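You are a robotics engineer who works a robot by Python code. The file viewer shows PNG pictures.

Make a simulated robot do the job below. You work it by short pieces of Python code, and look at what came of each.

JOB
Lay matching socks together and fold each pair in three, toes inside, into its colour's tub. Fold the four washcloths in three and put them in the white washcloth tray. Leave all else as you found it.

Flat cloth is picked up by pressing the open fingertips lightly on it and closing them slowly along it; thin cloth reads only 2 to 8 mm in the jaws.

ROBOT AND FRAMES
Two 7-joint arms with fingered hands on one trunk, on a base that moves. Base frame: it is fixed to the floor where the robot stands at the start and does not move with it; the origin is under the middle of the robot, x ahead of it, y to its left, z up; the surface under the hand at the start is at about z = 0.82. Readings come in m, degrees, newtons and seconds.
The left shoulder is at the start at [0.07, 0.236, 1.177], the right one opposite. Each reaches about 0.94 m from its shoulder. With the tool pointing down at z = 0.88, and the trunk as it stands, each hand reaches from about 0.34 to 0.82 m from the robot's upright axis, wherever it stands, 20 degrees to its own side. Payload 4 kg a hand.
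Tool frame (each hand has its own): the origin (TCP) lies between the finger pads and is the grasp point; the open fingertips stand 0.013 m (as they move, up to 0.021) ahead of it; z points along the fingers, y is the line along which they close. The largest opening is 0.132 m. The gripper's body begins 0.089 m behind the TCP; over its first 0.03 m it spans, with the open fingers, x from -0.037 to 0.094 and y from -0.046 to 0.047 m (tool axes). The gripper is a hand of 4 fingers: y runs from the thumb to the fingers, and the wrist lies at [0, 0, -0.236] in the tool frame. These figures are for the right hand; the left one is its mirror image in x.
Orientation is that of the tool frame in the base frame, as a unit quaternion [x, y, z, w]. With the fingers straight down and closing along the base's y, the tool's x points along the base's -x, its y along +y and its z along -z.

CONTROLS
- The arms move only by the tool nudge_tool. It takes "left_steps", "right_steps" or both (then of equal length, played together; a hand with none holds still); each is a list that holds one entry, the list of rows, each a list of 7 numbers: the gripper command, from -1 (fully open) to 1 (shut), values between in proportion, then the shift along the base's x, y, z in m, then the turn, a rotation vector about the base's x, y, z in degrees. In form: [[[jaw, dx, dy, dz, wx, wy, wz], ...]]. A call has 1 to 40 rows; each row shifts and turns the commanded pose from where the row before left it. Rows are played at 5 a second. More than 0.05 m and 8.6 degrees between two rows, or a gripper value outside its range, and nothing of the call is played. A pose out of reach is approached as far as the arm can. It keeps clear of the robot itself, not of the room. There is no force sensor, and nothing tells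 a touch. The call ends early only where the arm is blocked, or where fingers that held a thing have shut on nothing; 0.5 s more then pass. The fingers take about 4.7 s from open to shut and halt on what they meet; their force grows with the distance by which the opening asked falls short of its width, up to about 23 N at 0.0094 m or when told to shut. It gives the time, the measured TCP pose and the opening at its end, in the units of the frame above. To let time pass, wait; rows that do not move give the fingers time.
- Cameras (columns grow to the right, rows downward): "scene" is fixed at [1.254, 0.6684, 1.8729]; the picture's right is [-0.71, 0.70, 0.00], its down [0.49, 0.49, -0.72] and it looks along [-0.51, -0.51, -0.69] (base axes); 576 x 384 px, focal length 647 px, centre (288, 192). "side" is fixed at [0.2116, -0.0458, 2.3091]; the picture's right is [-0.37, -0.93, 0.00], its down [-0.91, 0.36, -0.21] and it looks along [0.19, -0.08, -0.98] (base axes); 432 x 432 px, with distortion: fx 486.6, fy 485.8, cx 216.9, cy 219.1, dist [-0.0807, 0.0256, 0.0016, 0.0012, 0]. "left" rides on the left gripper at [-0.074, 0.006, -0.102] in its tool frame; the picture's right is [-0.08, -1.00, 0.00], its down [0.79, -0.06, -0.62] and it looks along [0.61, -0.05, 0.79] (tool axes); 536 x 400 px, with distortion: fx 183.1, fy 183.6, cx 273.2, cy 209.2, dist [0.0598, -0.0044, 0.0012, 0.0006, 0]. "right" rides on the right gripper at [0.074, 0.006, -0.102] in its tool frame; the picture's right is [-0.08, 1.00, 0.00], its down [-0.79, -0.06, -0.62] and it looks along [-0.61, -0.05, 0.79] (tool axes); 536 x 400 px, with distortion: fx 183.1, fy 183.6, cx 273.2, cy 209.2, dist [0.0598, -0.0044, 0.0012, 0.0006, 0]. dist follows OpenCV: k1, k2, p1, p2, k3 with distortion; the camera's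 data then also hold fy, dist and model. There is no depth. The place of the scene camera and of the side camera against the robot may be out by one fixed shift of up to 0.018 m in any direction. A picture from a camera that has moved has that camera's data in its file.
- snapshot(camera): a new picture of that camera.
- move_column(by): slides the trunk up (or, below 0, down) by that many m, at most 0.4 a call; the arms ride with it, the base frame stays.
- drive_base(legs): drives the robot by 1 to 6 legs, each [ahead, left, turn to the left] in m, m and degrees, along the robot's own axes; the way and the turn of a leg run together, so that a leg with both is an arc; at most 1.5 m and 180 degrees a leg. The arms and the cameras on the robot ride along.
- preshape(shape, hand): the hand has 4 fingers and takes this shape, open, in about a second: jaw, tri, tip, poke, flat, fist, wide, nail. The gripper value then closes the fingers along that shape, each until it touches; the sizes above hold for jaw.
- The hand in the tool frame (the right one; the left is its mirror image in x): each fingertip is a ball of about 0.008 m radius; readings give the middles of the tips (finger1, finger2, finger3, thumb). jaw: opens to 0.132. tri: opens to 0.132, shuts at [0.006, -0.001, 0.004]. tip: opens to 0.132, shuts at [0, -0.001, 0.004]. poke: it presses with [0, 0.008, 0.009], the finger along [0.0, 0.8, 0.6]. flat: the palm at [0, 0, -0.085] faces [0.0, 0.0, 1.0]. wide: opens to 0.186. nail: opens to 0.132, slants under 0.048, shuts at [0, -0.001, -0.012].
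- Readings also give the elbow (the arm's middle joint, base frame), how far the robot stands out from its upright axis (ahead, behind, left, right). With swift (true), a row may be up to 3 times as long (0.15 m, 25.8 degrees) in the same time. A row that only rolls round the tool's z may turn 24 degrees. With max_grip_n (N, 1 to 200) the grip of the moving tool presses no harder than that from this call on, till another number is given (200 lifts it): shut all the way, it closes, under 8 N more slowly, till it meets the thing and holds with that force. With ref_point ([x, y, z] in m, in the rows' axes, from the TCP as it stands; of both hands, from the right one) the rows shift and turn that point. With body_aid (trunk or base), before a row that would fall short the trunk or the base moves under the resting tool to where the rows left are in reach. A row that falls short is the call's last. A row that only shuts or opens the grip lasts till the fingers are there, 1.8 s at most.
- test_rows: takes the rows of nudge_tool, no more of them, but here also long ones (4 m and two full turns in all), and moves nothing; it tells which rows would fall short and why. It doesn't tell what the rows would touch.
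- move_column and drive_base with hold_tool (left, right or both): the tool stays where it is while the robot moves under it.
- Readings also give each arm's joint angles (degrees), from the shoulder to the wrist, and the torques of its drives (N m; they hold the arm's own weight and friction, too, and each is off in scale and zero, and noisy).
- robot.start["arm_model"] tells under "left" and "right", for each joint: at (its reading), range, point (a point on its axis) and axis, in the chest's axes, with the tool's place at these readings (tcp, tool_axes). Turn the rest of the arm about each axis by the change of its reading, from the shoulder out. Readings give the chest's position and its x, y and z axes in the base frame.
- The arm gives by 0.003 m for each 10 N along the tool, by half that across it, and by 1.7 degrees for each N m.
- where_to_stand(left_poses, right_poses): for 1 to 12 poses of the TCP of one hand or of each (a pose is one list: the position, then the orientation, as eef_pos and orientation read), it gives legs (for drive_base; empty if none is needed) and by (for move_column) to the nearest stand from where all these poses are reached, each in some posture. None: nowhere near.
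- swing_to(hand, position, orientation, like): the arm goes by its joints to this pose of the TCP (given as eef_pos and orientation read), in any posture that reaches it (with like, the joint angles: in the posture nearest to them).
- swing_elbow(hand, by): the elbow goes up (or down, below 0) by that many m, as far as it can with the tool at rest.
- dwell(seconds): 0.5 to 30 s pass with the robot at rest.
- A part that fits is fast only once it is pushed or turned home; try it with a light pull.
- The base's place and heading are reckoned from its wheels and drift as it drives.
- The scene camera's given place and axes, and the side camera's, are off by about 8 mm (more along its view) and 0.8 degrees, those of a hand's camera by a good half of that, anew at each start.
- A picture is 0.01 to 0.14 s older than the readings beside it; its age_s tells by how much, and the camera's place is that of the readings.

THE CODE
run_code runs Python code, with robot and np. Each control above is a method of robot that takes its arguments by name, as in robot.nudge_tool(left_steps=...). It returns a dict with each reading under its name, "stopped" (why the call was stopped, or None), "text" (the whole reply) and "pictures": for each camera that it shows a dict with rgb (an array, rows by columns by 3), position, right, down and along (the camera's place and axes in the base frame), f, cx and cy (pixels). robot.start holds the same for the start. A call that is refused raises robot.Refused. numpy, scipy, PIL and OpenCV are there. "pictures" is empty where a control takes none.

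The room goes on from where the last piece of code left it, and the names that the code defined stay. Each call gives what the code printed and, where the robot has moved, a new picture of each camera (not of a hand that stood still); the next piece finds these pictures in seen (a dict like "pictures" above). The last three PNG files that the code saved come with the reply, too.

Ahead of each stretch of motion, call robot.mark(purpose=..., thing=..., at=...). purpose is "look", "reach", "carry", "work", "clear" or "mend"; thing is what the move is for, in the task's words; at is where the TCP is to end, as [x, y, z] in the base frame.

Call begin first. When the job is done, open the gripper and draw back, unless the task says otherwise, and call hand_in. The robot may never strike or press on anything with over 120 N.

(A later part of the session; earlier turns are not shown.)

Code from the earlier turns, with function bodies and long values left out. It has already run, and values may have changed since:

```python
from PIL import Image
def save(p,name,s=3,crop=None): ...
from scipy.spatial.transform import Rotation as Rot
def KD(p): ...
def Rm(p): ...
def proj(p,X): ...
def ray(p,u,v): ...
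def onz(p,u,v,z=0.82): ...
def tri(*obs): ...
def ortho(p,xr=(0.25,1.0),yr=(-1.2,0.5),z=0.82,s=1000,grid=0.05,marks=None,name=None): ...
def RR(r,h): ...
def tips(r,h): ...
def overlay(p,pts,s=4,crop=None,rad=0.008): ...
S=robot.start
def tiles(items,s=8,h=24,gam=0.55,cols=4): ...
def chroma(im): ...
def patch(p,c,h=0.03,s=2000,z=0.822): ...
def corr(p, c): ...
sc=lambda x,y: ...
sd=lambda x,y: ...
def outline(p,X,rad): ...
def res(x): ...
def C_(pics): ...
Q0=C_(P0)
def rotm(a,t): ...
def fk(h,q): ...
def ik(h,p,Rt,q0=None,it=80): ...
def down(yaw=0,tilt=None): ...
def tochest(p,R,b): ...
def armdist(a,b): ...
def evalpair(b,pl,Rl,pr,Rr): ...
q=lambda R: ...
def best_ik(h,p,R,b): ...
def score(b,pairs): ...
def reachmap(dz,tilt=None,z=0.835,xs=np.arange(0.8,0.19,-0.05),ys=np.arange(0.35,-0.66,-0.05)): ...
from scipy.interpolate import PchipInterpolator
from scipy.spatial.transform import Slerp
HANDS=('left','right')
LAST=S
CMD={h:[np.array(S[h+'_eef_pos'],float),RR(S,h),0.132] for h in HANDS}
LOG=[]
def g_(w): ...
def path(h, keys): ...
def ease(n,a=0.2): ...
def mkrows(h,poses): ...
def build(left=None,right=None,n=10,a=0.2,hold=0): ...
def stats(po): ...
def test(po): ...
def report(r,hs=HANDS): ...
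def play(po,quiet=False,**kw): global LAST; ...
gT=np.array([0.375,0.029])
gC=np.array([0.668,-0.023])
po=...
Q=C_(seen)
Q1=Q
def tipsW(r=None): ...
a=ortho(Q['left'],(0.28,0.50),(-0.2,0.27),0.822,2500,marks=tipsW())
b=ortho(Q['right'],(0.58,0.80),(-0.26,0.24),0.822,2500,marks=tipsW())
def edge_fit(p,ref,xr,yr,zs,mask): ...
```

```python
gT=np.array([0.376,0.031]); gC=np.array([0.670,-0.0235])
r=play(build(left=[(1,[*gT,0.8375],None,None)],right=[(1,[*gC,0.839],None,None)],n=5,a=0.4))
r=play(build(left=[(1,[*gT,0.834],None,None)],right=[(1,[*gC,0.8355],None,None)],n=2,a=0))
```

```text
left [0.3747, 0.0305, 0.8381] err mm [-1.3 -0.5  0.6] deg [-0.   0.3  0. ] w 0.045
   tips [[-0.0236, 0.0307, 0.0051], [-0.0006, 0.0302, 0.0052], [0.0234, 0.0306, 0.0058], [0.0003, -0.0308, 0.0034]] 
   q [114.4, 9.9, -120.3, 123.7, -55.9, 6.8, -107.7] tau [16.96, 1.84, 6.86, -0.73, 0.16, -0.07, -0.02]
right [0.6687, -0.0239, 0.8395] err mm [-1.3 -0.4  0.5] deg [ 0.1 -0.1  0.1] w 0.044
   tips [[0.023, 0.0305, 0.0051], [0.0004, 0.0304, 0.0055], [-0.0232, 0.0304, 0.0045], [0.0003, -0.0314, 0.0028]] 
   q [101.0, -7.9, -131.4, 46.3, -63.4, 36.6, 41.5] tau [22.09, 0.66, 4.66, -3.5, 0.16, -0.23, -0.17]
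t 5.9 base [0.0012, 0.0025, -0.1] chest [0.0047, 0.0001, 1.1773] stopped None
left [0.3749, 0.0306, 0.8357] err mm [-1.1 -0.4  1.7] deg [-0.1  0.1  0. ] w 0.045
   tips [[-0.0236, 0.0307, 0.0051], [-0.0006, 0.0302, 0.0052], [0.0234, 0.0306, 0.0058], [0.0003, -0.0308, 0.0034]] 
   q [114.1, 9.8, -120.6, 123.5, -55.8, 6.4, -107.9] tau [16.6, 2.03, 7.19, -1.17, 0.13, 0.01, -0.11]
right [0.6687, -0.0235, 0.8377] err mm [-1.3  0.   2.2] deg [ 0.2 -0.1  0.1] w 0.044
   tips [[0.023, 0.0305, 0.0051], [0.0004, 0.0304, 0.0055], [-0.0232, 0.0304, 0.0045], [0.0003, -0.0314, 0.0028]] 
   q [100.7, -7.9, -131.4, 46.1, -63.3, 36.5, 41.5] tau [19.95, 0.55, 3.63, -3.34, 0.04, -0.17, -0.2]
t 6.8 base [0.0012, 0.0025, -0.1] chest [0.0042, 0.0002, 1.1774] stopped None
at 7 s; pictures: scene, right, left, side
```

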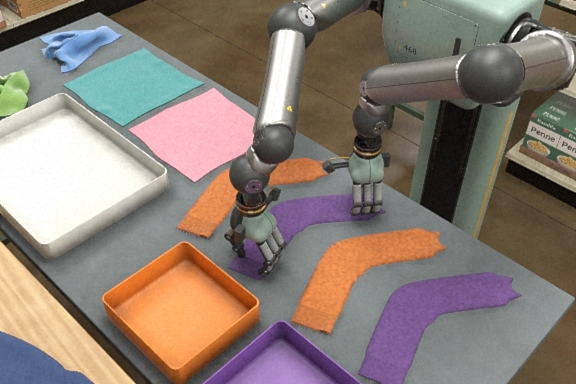

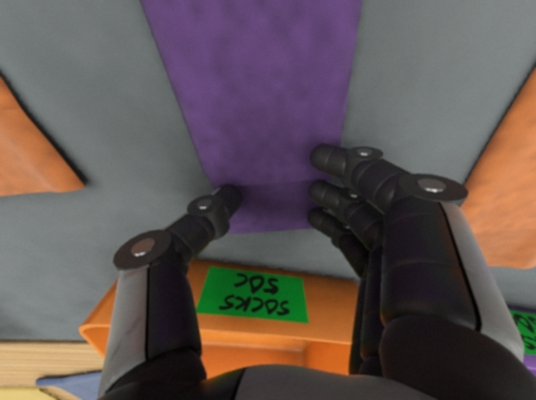

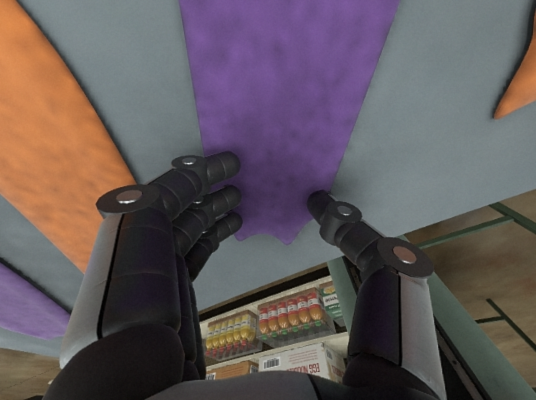

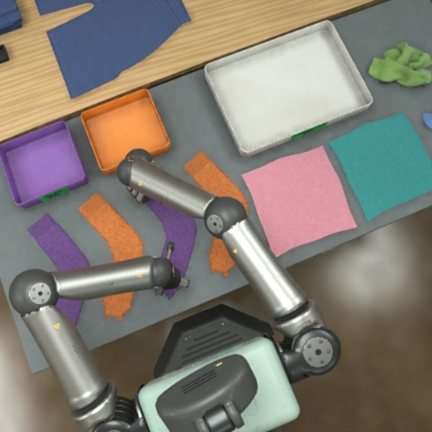

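```python
def lean(R,deg=-1.0): return R*Rot.from_euler('x',deg,degrees=True)
r=play(build(left=[(0.15,[*gT,0.8322],lean(down(-37)),0.044),(1,None,None,0.0)],right=[(0.15,[*gC,0.8342],lean(down(17.5)),0.044),(1,None,None,0.0)],n=11,a=0,hold=2))
save(r['pictures']['left'],'a.png',3,(130,80,430,300)) if 'left' in r['pictures'] else None
print(r['pictures'].keys())
```

```text
left [0.3749, 0.0304, 0.8342] err mm [-1.1 -0.6  2. ] deg [-0.1  0.1  0. ] w 0.0021
   tips [[-0.023, 0.0011, 0.0009], [0.0004, 0.012, 0.0049], [0.0232, -0.0013, -0.0001], [-0.0001, 0.0007, -0.0019]] 
   q [114.0, 8.9, -120.6, 123.5, -56.3, 5.8, -107.1] tau [15.72, 1.96, 6.04, -0.63, 0.14, 0.09, -0.07]
right [0.669, -0.0248, 0.8374] err mm [-1.  -1.3  3.2] deg [-0.1 -0.   0.1] w 0.0055
   tips [[0.0225, 0.0034, 0.0025], [-0.0005, 0.0137, 0.0049], [-0.0233, 0.001, 0.001], [0.0002, -0.0046, 0.0001]] 
   q [100.5, -7.7, -131.5, 45.6, -63.1, 37.2, 41.0] tau [20.15, 0.18, 3.99, -2.99, 0.34, -0.13, -0.15]
t 10.2 base [0.0012, 0.0025, -0.1] chest [0.0039, 0.0001, 1.1774] stopped None
dict_keys([])
at 10 s; pictures: scene, right, left, side
```

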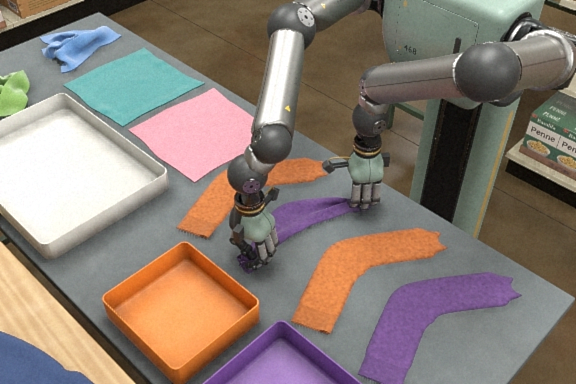

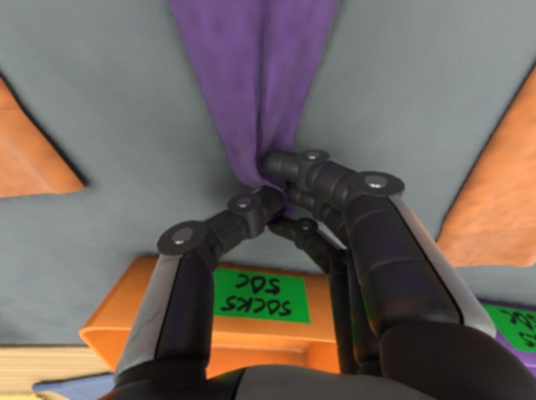

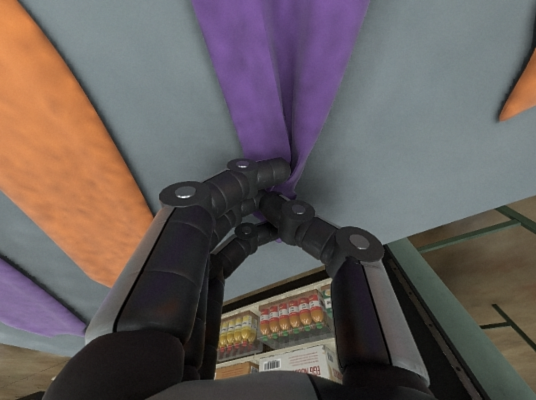

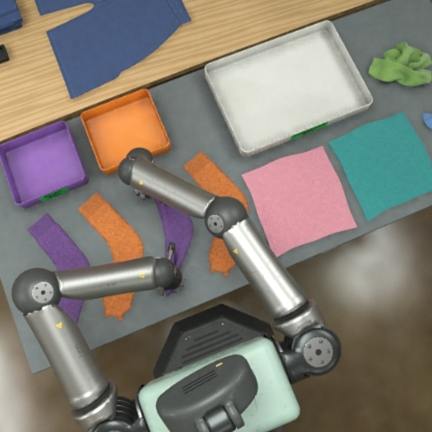

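```python
def arc_keys(p0,r=0.115,top=0.165):
    p0=np.array(p0)
    return [(0.3,p0+[0,-0.02,0.055],None,None),(0.62,p0+[0,-0.07,0.11],None,None),(1,p0+[0,-0.105,top],None,None)]
po=build(left=arc_keys(CMD['left'][0]),right=arc_keys(CMD['right'][0]),n=12,a=0.3)
stats(po)
robot.mark(purpose='carry',thing='purple sock onto its match',at=[0.37,0.375,0.845])
r=play(po)
```

```text
left 12 rows, max step 0.029 m 0.0 deg
right 12 rows, max step 0.029 m 0.0 deg
left [0.3744, -0.0738, 0.9974] err mm [-1.6  0.2  0.2] deg [-0.3  0.1  0.1] w 0.0
   tips [[-0.0233, -0.0079, -0.0004], [-0.0002, 0.0129, 0.0069], [0.0229, -0.0069, -0.0002], [0.001, 0.003, -0.0011]] 
   q [129.5, 0.2, -103.0, 110.8, -63.8, 31.8, -103.5] tau [14.92, 5.87, 6.91, -3.93, 0.15, 0.16, -0.07]
right [0.6692, -0.1286, 0.9995] err mm [-0.8 -0.1  0.3] deg [-0.2  0.   0.1] w 0.0
   tips [[0.0228, -0.0004, 0.0015], [0.0001, 0.0152, 0.0075], [-0.0233, -0.0028, 0.0], [0.0002, -0.0025, -0.0003]] 
   q [118.3, 4.8, -130.8, 55.8, -74.3, 45.0, 29.4] tau [21.85, 1.23, 5.24, -4.38, 0.14, -0.4, -0.16]
t 14.0 base [0.0012, 0.0025, -0.1] chest [0.0048, -0.0003, 1.1772] stopped None
at 14 s; pictures: scene, right, left, side
```

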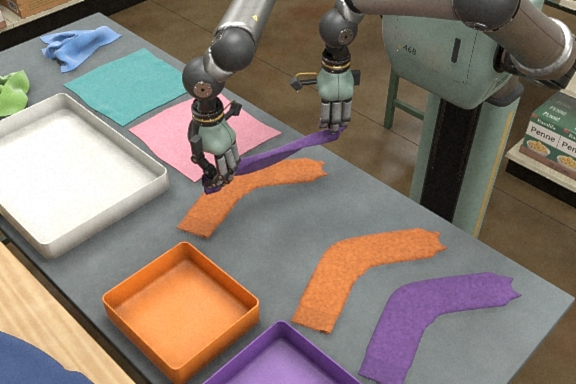

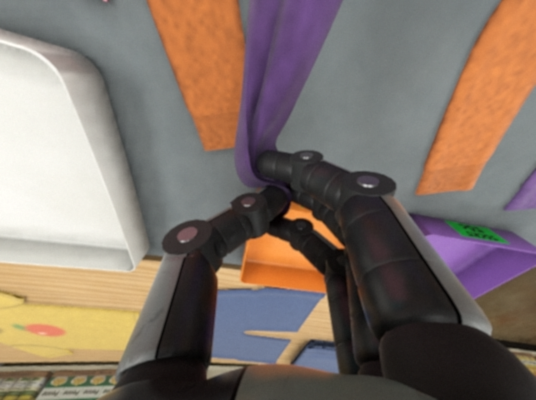

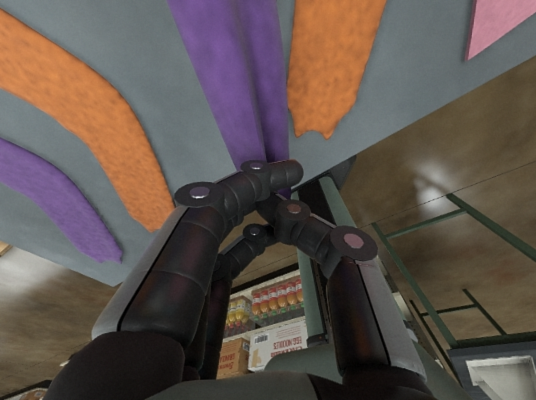

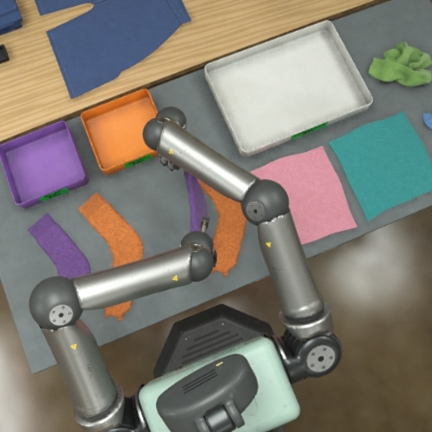

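```python
Q=C_(seen)
save(Q['scene'],'a.png',6,(180,90,380,220)); save(Q['side'],'c.png',7,(140,130,260,290))
```

```text
at 14 s; pictures: a.png, c.png
```

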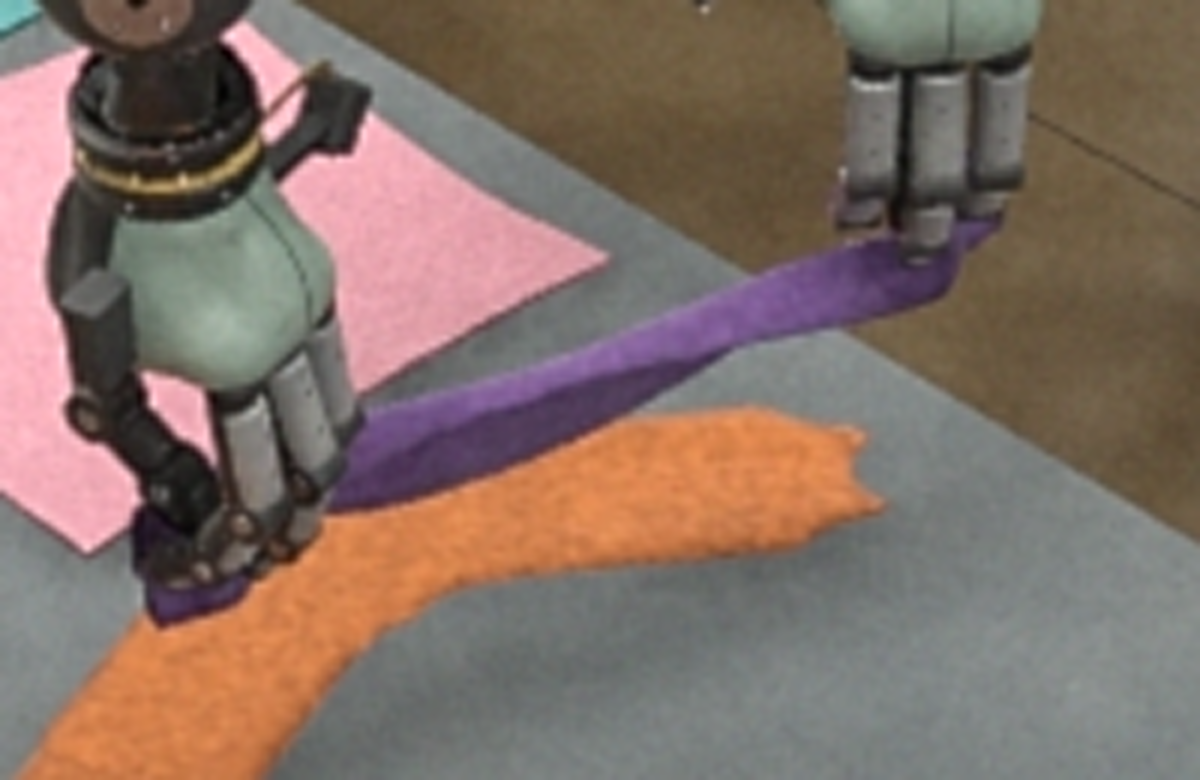

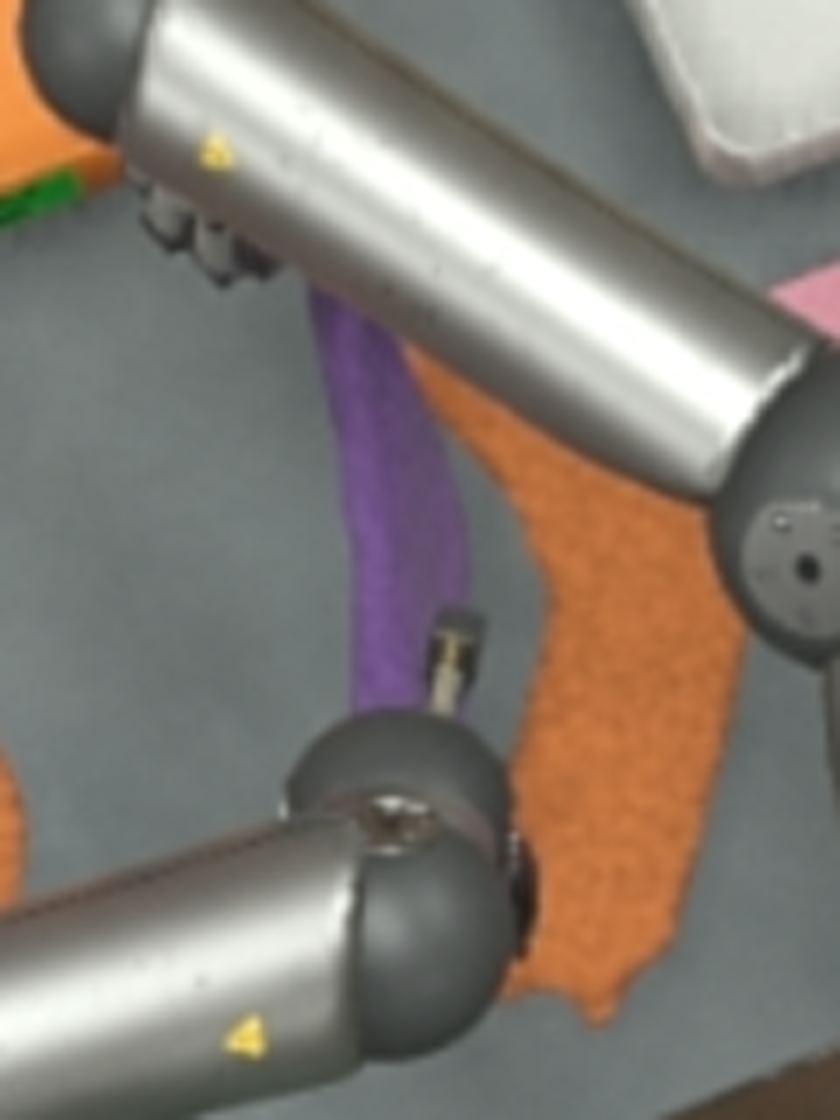

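```python
print('heel',tri((Q['scene'],266.7,167),(Q['side'],206.9,210)))
print('shelf foot',onz(Q['scene'],506,170,0),onz(Q['scene'],575,207,0))
print('trunk bottom ray', [np.round(onz(Q['scene'],472,109,z),3) for z in (0.85,0.9,0.95,1.0)])
r=robot.drive_base(legs=[[0,0.37,0]]); LAST=r; print(r['text'])
```

```text
heel (array([ 0.51102772, -0.15006231,  0.91354764]), [0.004870357141061101, 0.0048703571410612335])
shelf foot [-9.30224124e-01 -1.69842558e-01  2.22044605e-16] [-0.93032038  0.15407162  0.        ]
trunk bottom ray [array([-0.092,  0.014,  0.85 ]), array([-0.026,  0.046,  0.9  ]), array([0.04 , 0.078, 0.95 ]), array([0.105, 0.11 , 1.   ])]
time: 16.7
left_eef_pos: [0.3742, 0.2886, 0.9975]
left_orientation: [0.317, 0.948, 0.006, 0.003]
left_gripper_width: 0.0
left_shape: jaw
left_fingertips: [[-0.0233, -0.0079, -0.0004], [-0.0002, 0.0129, 0.0069], [0.0229, -0.0069, -0.0002], [0.001, 0.003, -0.0011]]
left_joint angles: [129.5, 0.2, -103.0, 110.8, -63.8, 31.8, -103.5]
left_joint torques: [15.2, 6.17, 7.02, -3.75, 0.2, 0.1, -0.07]
left_elbow: [0.3431, 0.5681, 1.3929]
right_eef_pos: [0.6681, 0.2338, 0.9999]
right_orientation: [-0.152, 0.988, 0.008, -0.002]
right_gripper_width: 0.0
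right_shape: jaw
right_fingertips: [[0.0228, -0.0004, 0.0015], [0.0001, 0.0152, 0.0075], [-0.0232, -0.0041, 0.0006], [-0.0007, -0.0002, 0.0002]]
right_joint angles: [118.4, 4.8, -130.8, 55.8, -74.4, 45.0, 29.5]
right_joint torques: [21.57, 0.72, 4.71, -4.52, 0.16, -0.3, -0.17]
right_elbow: [0.385, 0.121, 1.3251]
trunk travel left (down, up): [-0.657, 0.283]
robot x, y, heading: [0.0029, 0.362, -0.1]
stands out: [0.72, 0.29, 0.3, 0.32]
chest position: [0.0045, 0.363, 1.1774]
chest axes: [[1.0, -0.0023, -0.0039], [0.0023, 1.0, -0.0002], [0.0039, 0.0002, 1.0]]
at 17 s; pictures: scene, right, left, side
```

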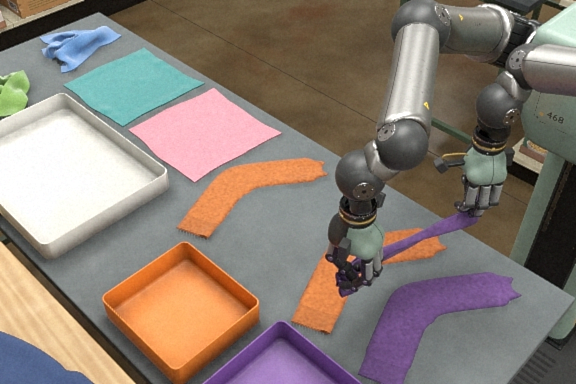

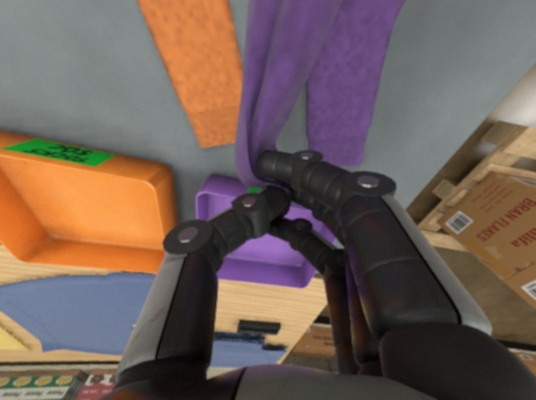

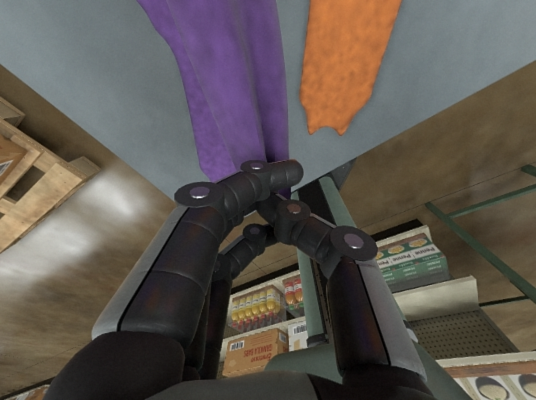

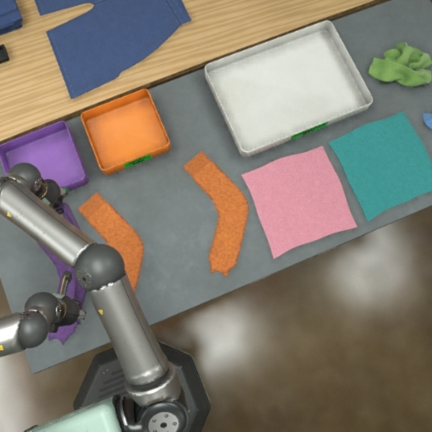

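```python
def resync(r,prev=None):
    for h in HANDS:
        CMD[h][0]=np.array(r[h+'_eef_pos'],float);CMD[h][1]=RR(r,h)
resync(LAST); CMD['left'][0]+=[0.001,0,-0.0003]; CMD['right'][0]+=[0.001,0,-0.0003]
Q=C_(seen)
def blend(ps,xr,yr,s=2000,z=0.822,name='o1.png',marks=None):
    ims=[ortho(p,xr,yr,z,s,marks=marks) for p in ps]
    Image.fromarray(np.hstack(ims)).save(name)
blend([Q1['side'],Q['left'],Q['right']],(0.28,0.78),(0.1,0.45),1600)
blend([Q0['side'],Q['left']],(0.28,0.5),(0.1,0.45),2400,name='o2.png')
blend([Q1['side'],Q['right']],(0.58,0.78),(0.1,0.45),2400,name='o3.png')
```

```text
at 17 s; pictures: o1.png, o2.png, o3.png
```

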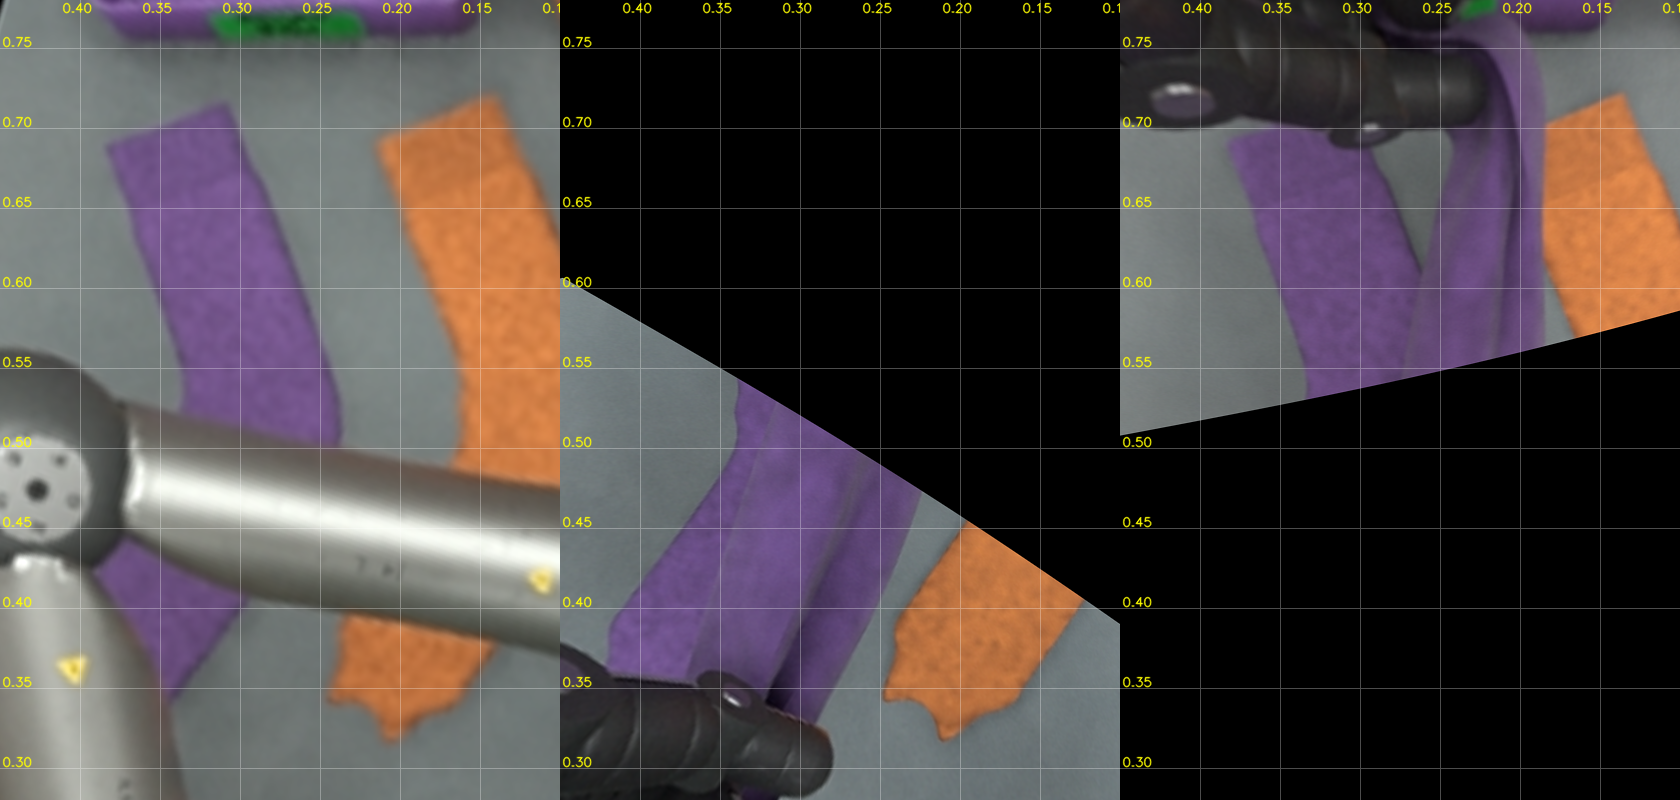

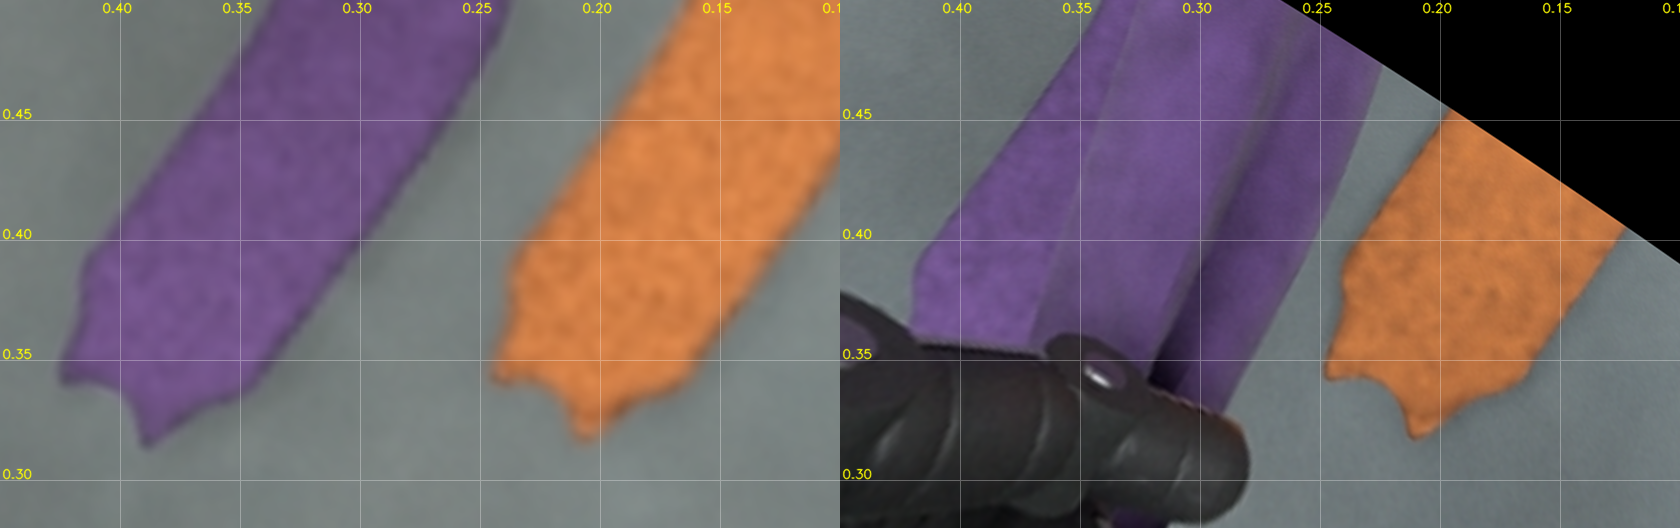

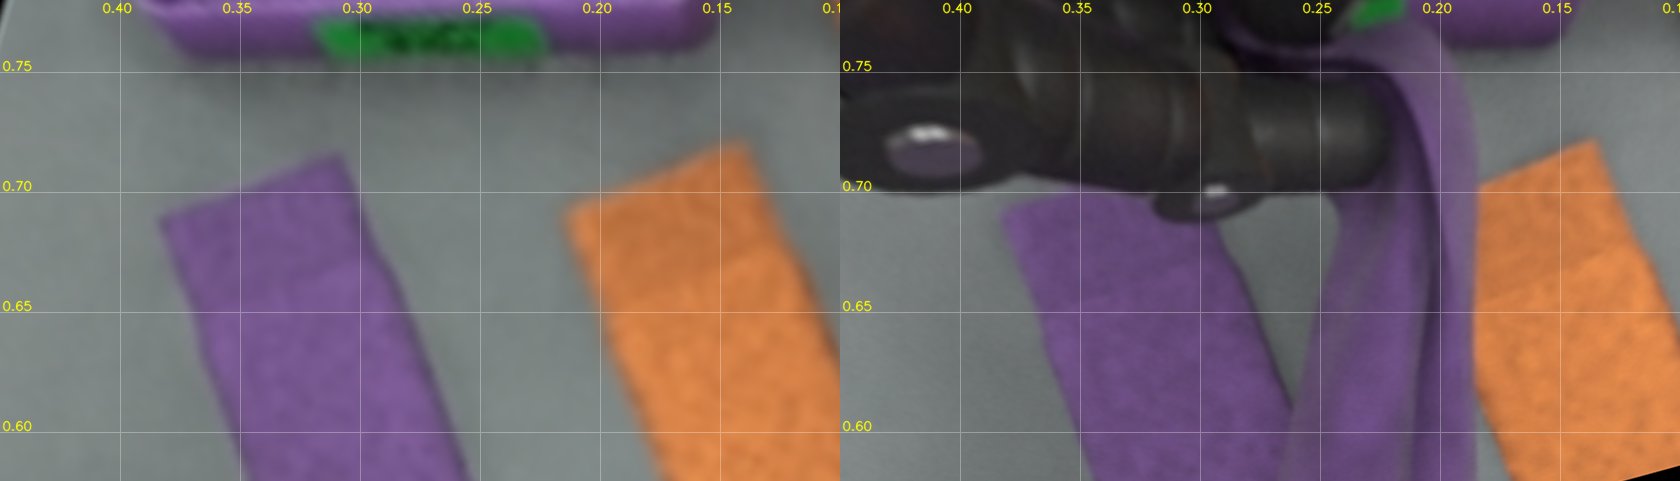

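```python
fT=np.array([0.3695,0.3755,0.842]); fC=np.array([0.665,0.3335,0.844])
def lay_keys(f,R):
    return [(0.42,f+[0,-0.075,0.072],R,None),(0.72,f+[0,-0.035,0.035],None,None),(1,f,None,None)]
po=build(left=lay_keys(fT,lean(down(-35))),right=lay_keys(fC,lean(down(19.5))),n=14,a=0.3)
stats(po)
r=play(po)
mid=C_({k:robot.snapshot(camera=k)['pictures'][k] for k in ('scene',)})
save(mid['scene'],'a.png',5,(330,200,576,384))
robot.mark(purpose='clear',thing='purple sock',at=list(fT))
r=play(build(left=[(1,None,None,0.044)],right=[(1,None,None,0.044)],n=8,a=0))
```

```text
left 14 rows, max step 0.020 m 0.5 deg
right 14 rows, max step 0.021 m 0.5 deg
left [0.3687, 0.3744, 0.8424] err mm [-0.8 -1.1  0.4] deg [-0.2  0.  -0.2] w 0.0
   tips [[-0.0233, -0.0079, -0.0004], [-0.0002, 0.0129, 0.0069], [0.0229, -0.0069, -0.0002], [0.001, 0.003, -0.0011]] 
   q [115.0, 6.2, -118.8, 123.0, -56.4, 7.3, -102.3] tau [16.73, 2.36, 6.96, -1.02, 0.06, 0.18, -0.09]
right [0.664, 0.3333, 0.8443] err mm [-1.  -0.2  0.3] deg [-0.1  0.   0.1] w 0.0
   tips [[0.0231, -0.0018, 0.0015], [0.0001, 0.0152, 0.0075], [-0.0232, -0.0041, 0.0006], [-0.0007, -0.0002, 0.0002]] 
   q [101.0, -5.8, -128.0, 47.8, -65.7, 34.4, 37.7] tau [22.29, 0.79, 5.1, -3.64, 0.22, -0.21, -0.17]
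t 20.6 base [0.0029, 0.362, -0.1] chest [0.0046, 0.3629, 1.1777] stopped None
left [0.3686, 0.3744, 0.8424] err mm [-0.9 -1.1  0.4] deg [-0.2  0.  -0.2] w 0.043
   tips [[-0.0229, 0.0294, 0.0054], [-0.0006, 0.0298, 0.0053], [0.0234, 0.0299, 0.0049], [0.0002, -0.0313, 0.0037]] 
   q [115.0, 6.2, -118.8, 123.0, -56.4, 7.3, -102.3] tau [16.72, 2.77, 6.97, -1.09, 0.05, 0.0, -0.05]
right [0.6641, 0.3333, 0.8441] err mm [-0.9 -0.2  0.1] deg [-0.1  0.   0.1] w 0.0427
   tips [[0.0233, 0.0299, 0.0061], [-0.0002, 0.0302, 0.0054], [-0.0224, 0.0291, 0.0059], [0.0003, -0.0304, 0.0039]] 
   q [101.0, -5.8, -128.0, 47.8, -65.7, 34.4, 37.7] tau [22.21, 0.74, 5.13, -3.42, 0.11, -0.14, -0.15]
t 25.5 base [0.0029, 0.362, -0.1] chest [0.0047, 0.3629, 1.1776] stopped None
at 26 s; pictures: scene, right, left, side, a.png
```

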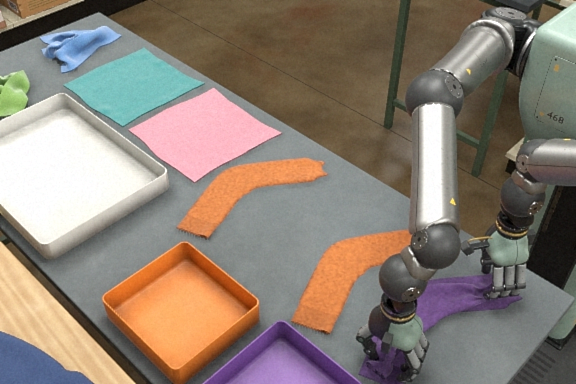

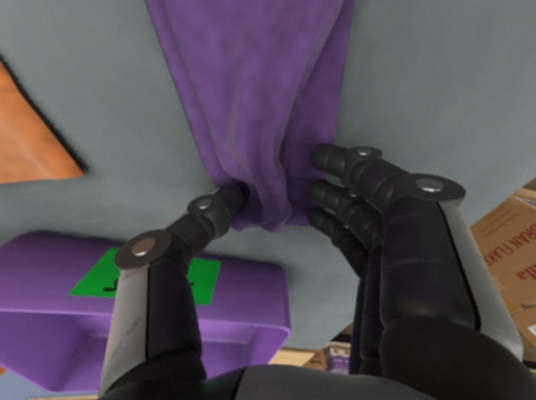

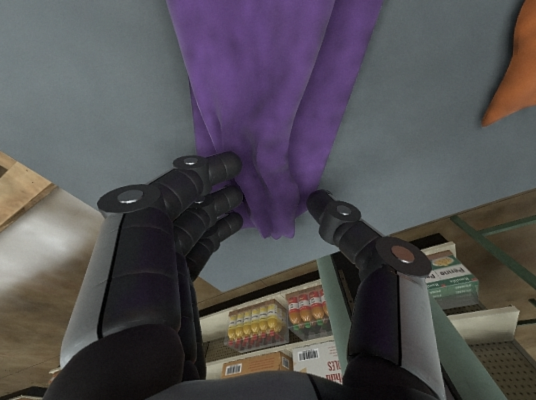

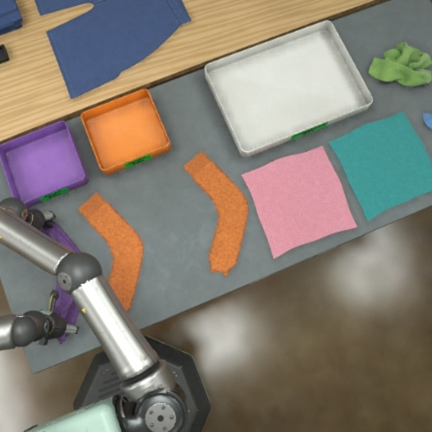

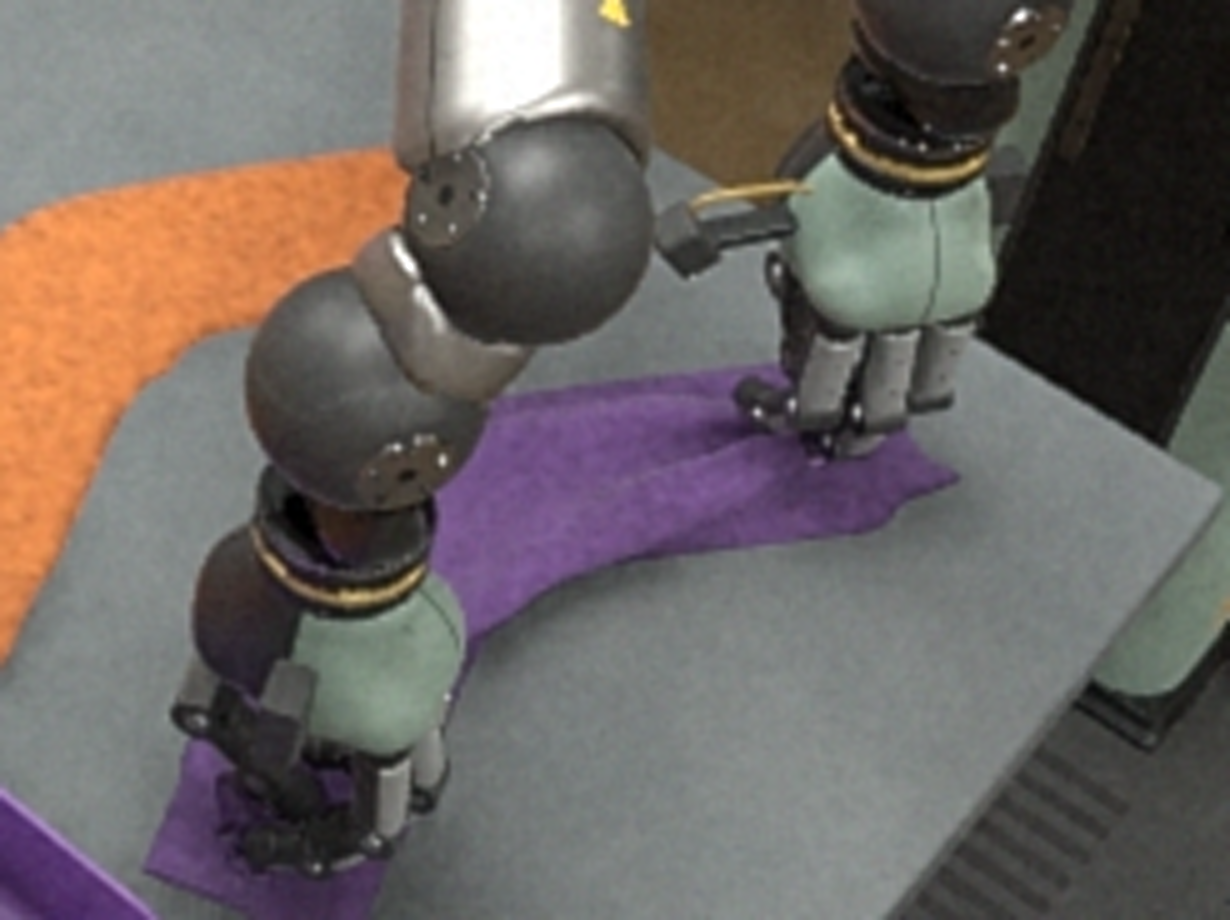

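```python
u=np.array([np.cos(np.radians(143)),np.sin(np.radians(143))])
toe_end=np.array([0.3285,0.406])+[0,0.003]
c=toe_end-0.018*u
po=build(left=[(0.25,[0.368,0.376,0.872],None,0.05),(0.8,[*c,0.885],down(45),0.058),(1,[*c,0.872],down(53),0.058)],
         right=[(0.3,[0.662,0.325,0.89],None,None),(1,[0.62,0.10,0.96],down(19.5),0.058)],n=20,a=0.2)
test(po)
robot.mark(purpose='reach',thing='toes of the purple pair',at=[*c,0.833])
r=play(po)
```

```text
left 20 rows, max step 0.008 m 9.1 deg
right 20 rows, max step 0.029 m 0.1 deg
every row is in reach
left fingertips at the last pose, as now bent (base frame): [[0.333, 0.433, 0.867], [0.318, 0.415, 0.867], [0.304, 0.397, 0.867], [0.367, 0.379, 0.868]]
right fingertips at the last pose, as now bent (base frame): [[0.587, 0.12, 0.954], [0.609, 0.127, 0.955], [0.631, 0.135, 0.954], [0.63, 0.069, 0.956]]
Traceback (most recent call last):
  File "code21", line 9, in <module>
    r=play(po)
  File "code11", line 44, in play
    r=robot.nudge_tool(**{h+'_steps':[mkrows(h,po[h])] for h in po},**kw)
Refused: row 7 steps farther than a row can; nothing moved
at 26 s; pictures: scene, side
```

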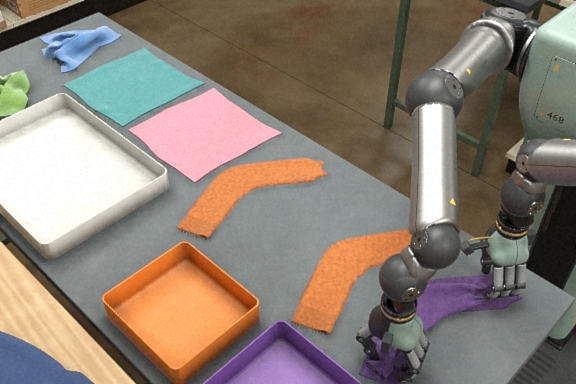

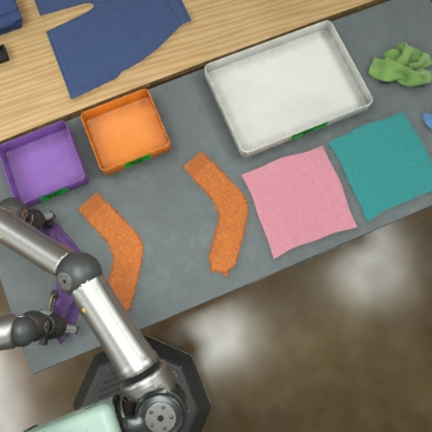

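```python
_build=build
def build(left=None,right=None,n=4,a=0.2,hold=0,v=0.045,w=8.3):
    while True:
        po=_build(left,right,n,a,hold); ok=True
        for h in po:
            r=np.array(mkrows(h,po[h]))
            if np.linalg.norm(r[:,1:4],axis=1).max()>v or np.linalg.norm(r[:,4:],axis=1).max()>w: ok=False
        if ok or n>=120: return po
        n+=1
po=build(left=[(0.2,[0.368,0.376,0.872],None,0.05),(0.65,[*c,0.883],down(16),0.058),(1,[*c,0.872],down(53),0.058)],
         right=[(0.3,[0.662,0.325,0.89],None,None),(1,[0.62,0.10,0.96],down(19.5),0.058)],n=14,a=0.15)
stats(po)
r=play(po)
```

```text
left 16 rows, max step 0.012 m 8.3 deg
right 16 rows, max step 0.036 m 0.1 deg
left [0.3419, 0.3965, 0.8722] err mm [-1.  -1.7  0.2] deg [ 0.   0.  -0.2] w 0.057
   tips [[-0.0226, 0.0363, 0.0062], [-0.0002, 0.0357, 0.0051], [0.023, 0.0368, 0.0051], [0.0006, -0.0372, 0.0023]] 
   q [113.4, 13.7, -110.5, 130.8, -64.4, 7.8, -12.2] tau [16.18, 1.64, 7.21, -0.77, 0.1, 0.04, -0.1]
right [0.6189, 0.0992, 0.9601] err mm [-1.1 -0.8  0.1] deg [-0.   0.1 -0. ] w 0.0565
   tips [[0.0235, 0.0356, 0.005], [0.0006, 0.0365, 0.0051], [-0.0222, 0.0357, 0.0046], [-0.0001, -0.0377, 0.0035]] 
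   q [121.5, 28.1, -129.9, 79.7, -71.6, 31.0, 27.3] tau [19.17, -3.22, 7.23, -3.23, 0.03, -0.13, -0.16]
t 29.7 base [0.0029, 0.362, -0.1] chest [0.0044, 0.3621, 1.1771] stopped None
at 30 s; pictures: scene, right, left, side
```

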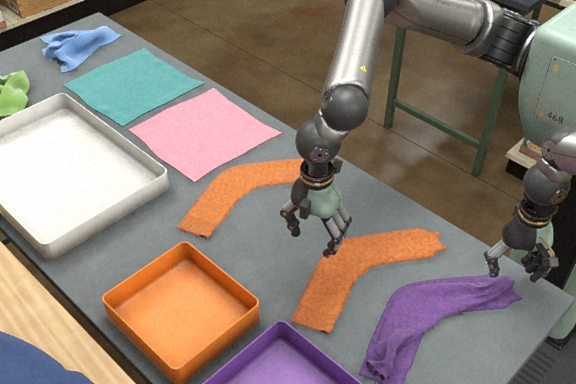

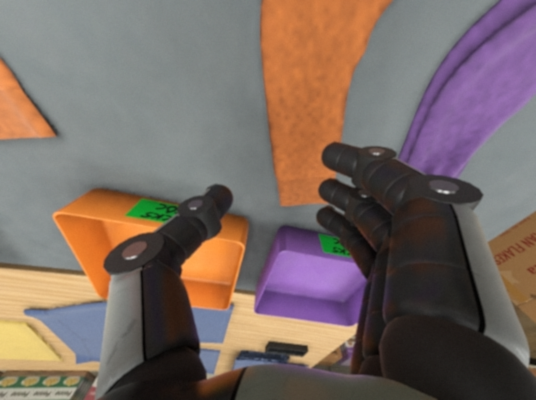

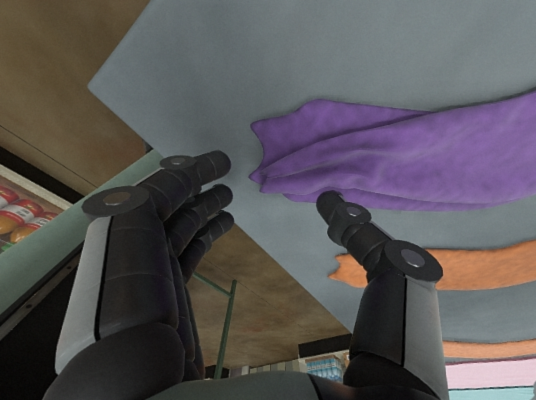

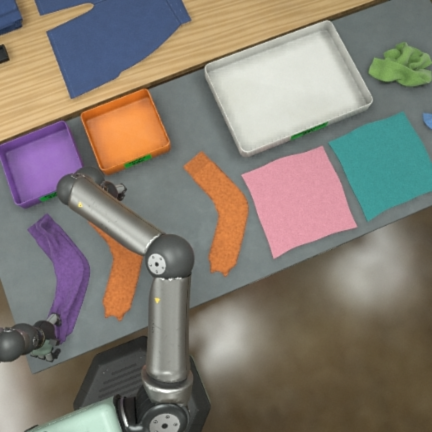

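```python
Q=C_(seen)
save(Q['scene'],'a.png',7,(345,255,545,384))
save(Q['left'],'c.png',4,(180,60,536,260))
blend([Q['scene'],Q['side'],Q['left']],(0.28,0.76),(0.2,0.48),2000,z=0.826,marks=tipsW())
```

```text
at 30 s; pictures: a.png, c.png, o1.png
```

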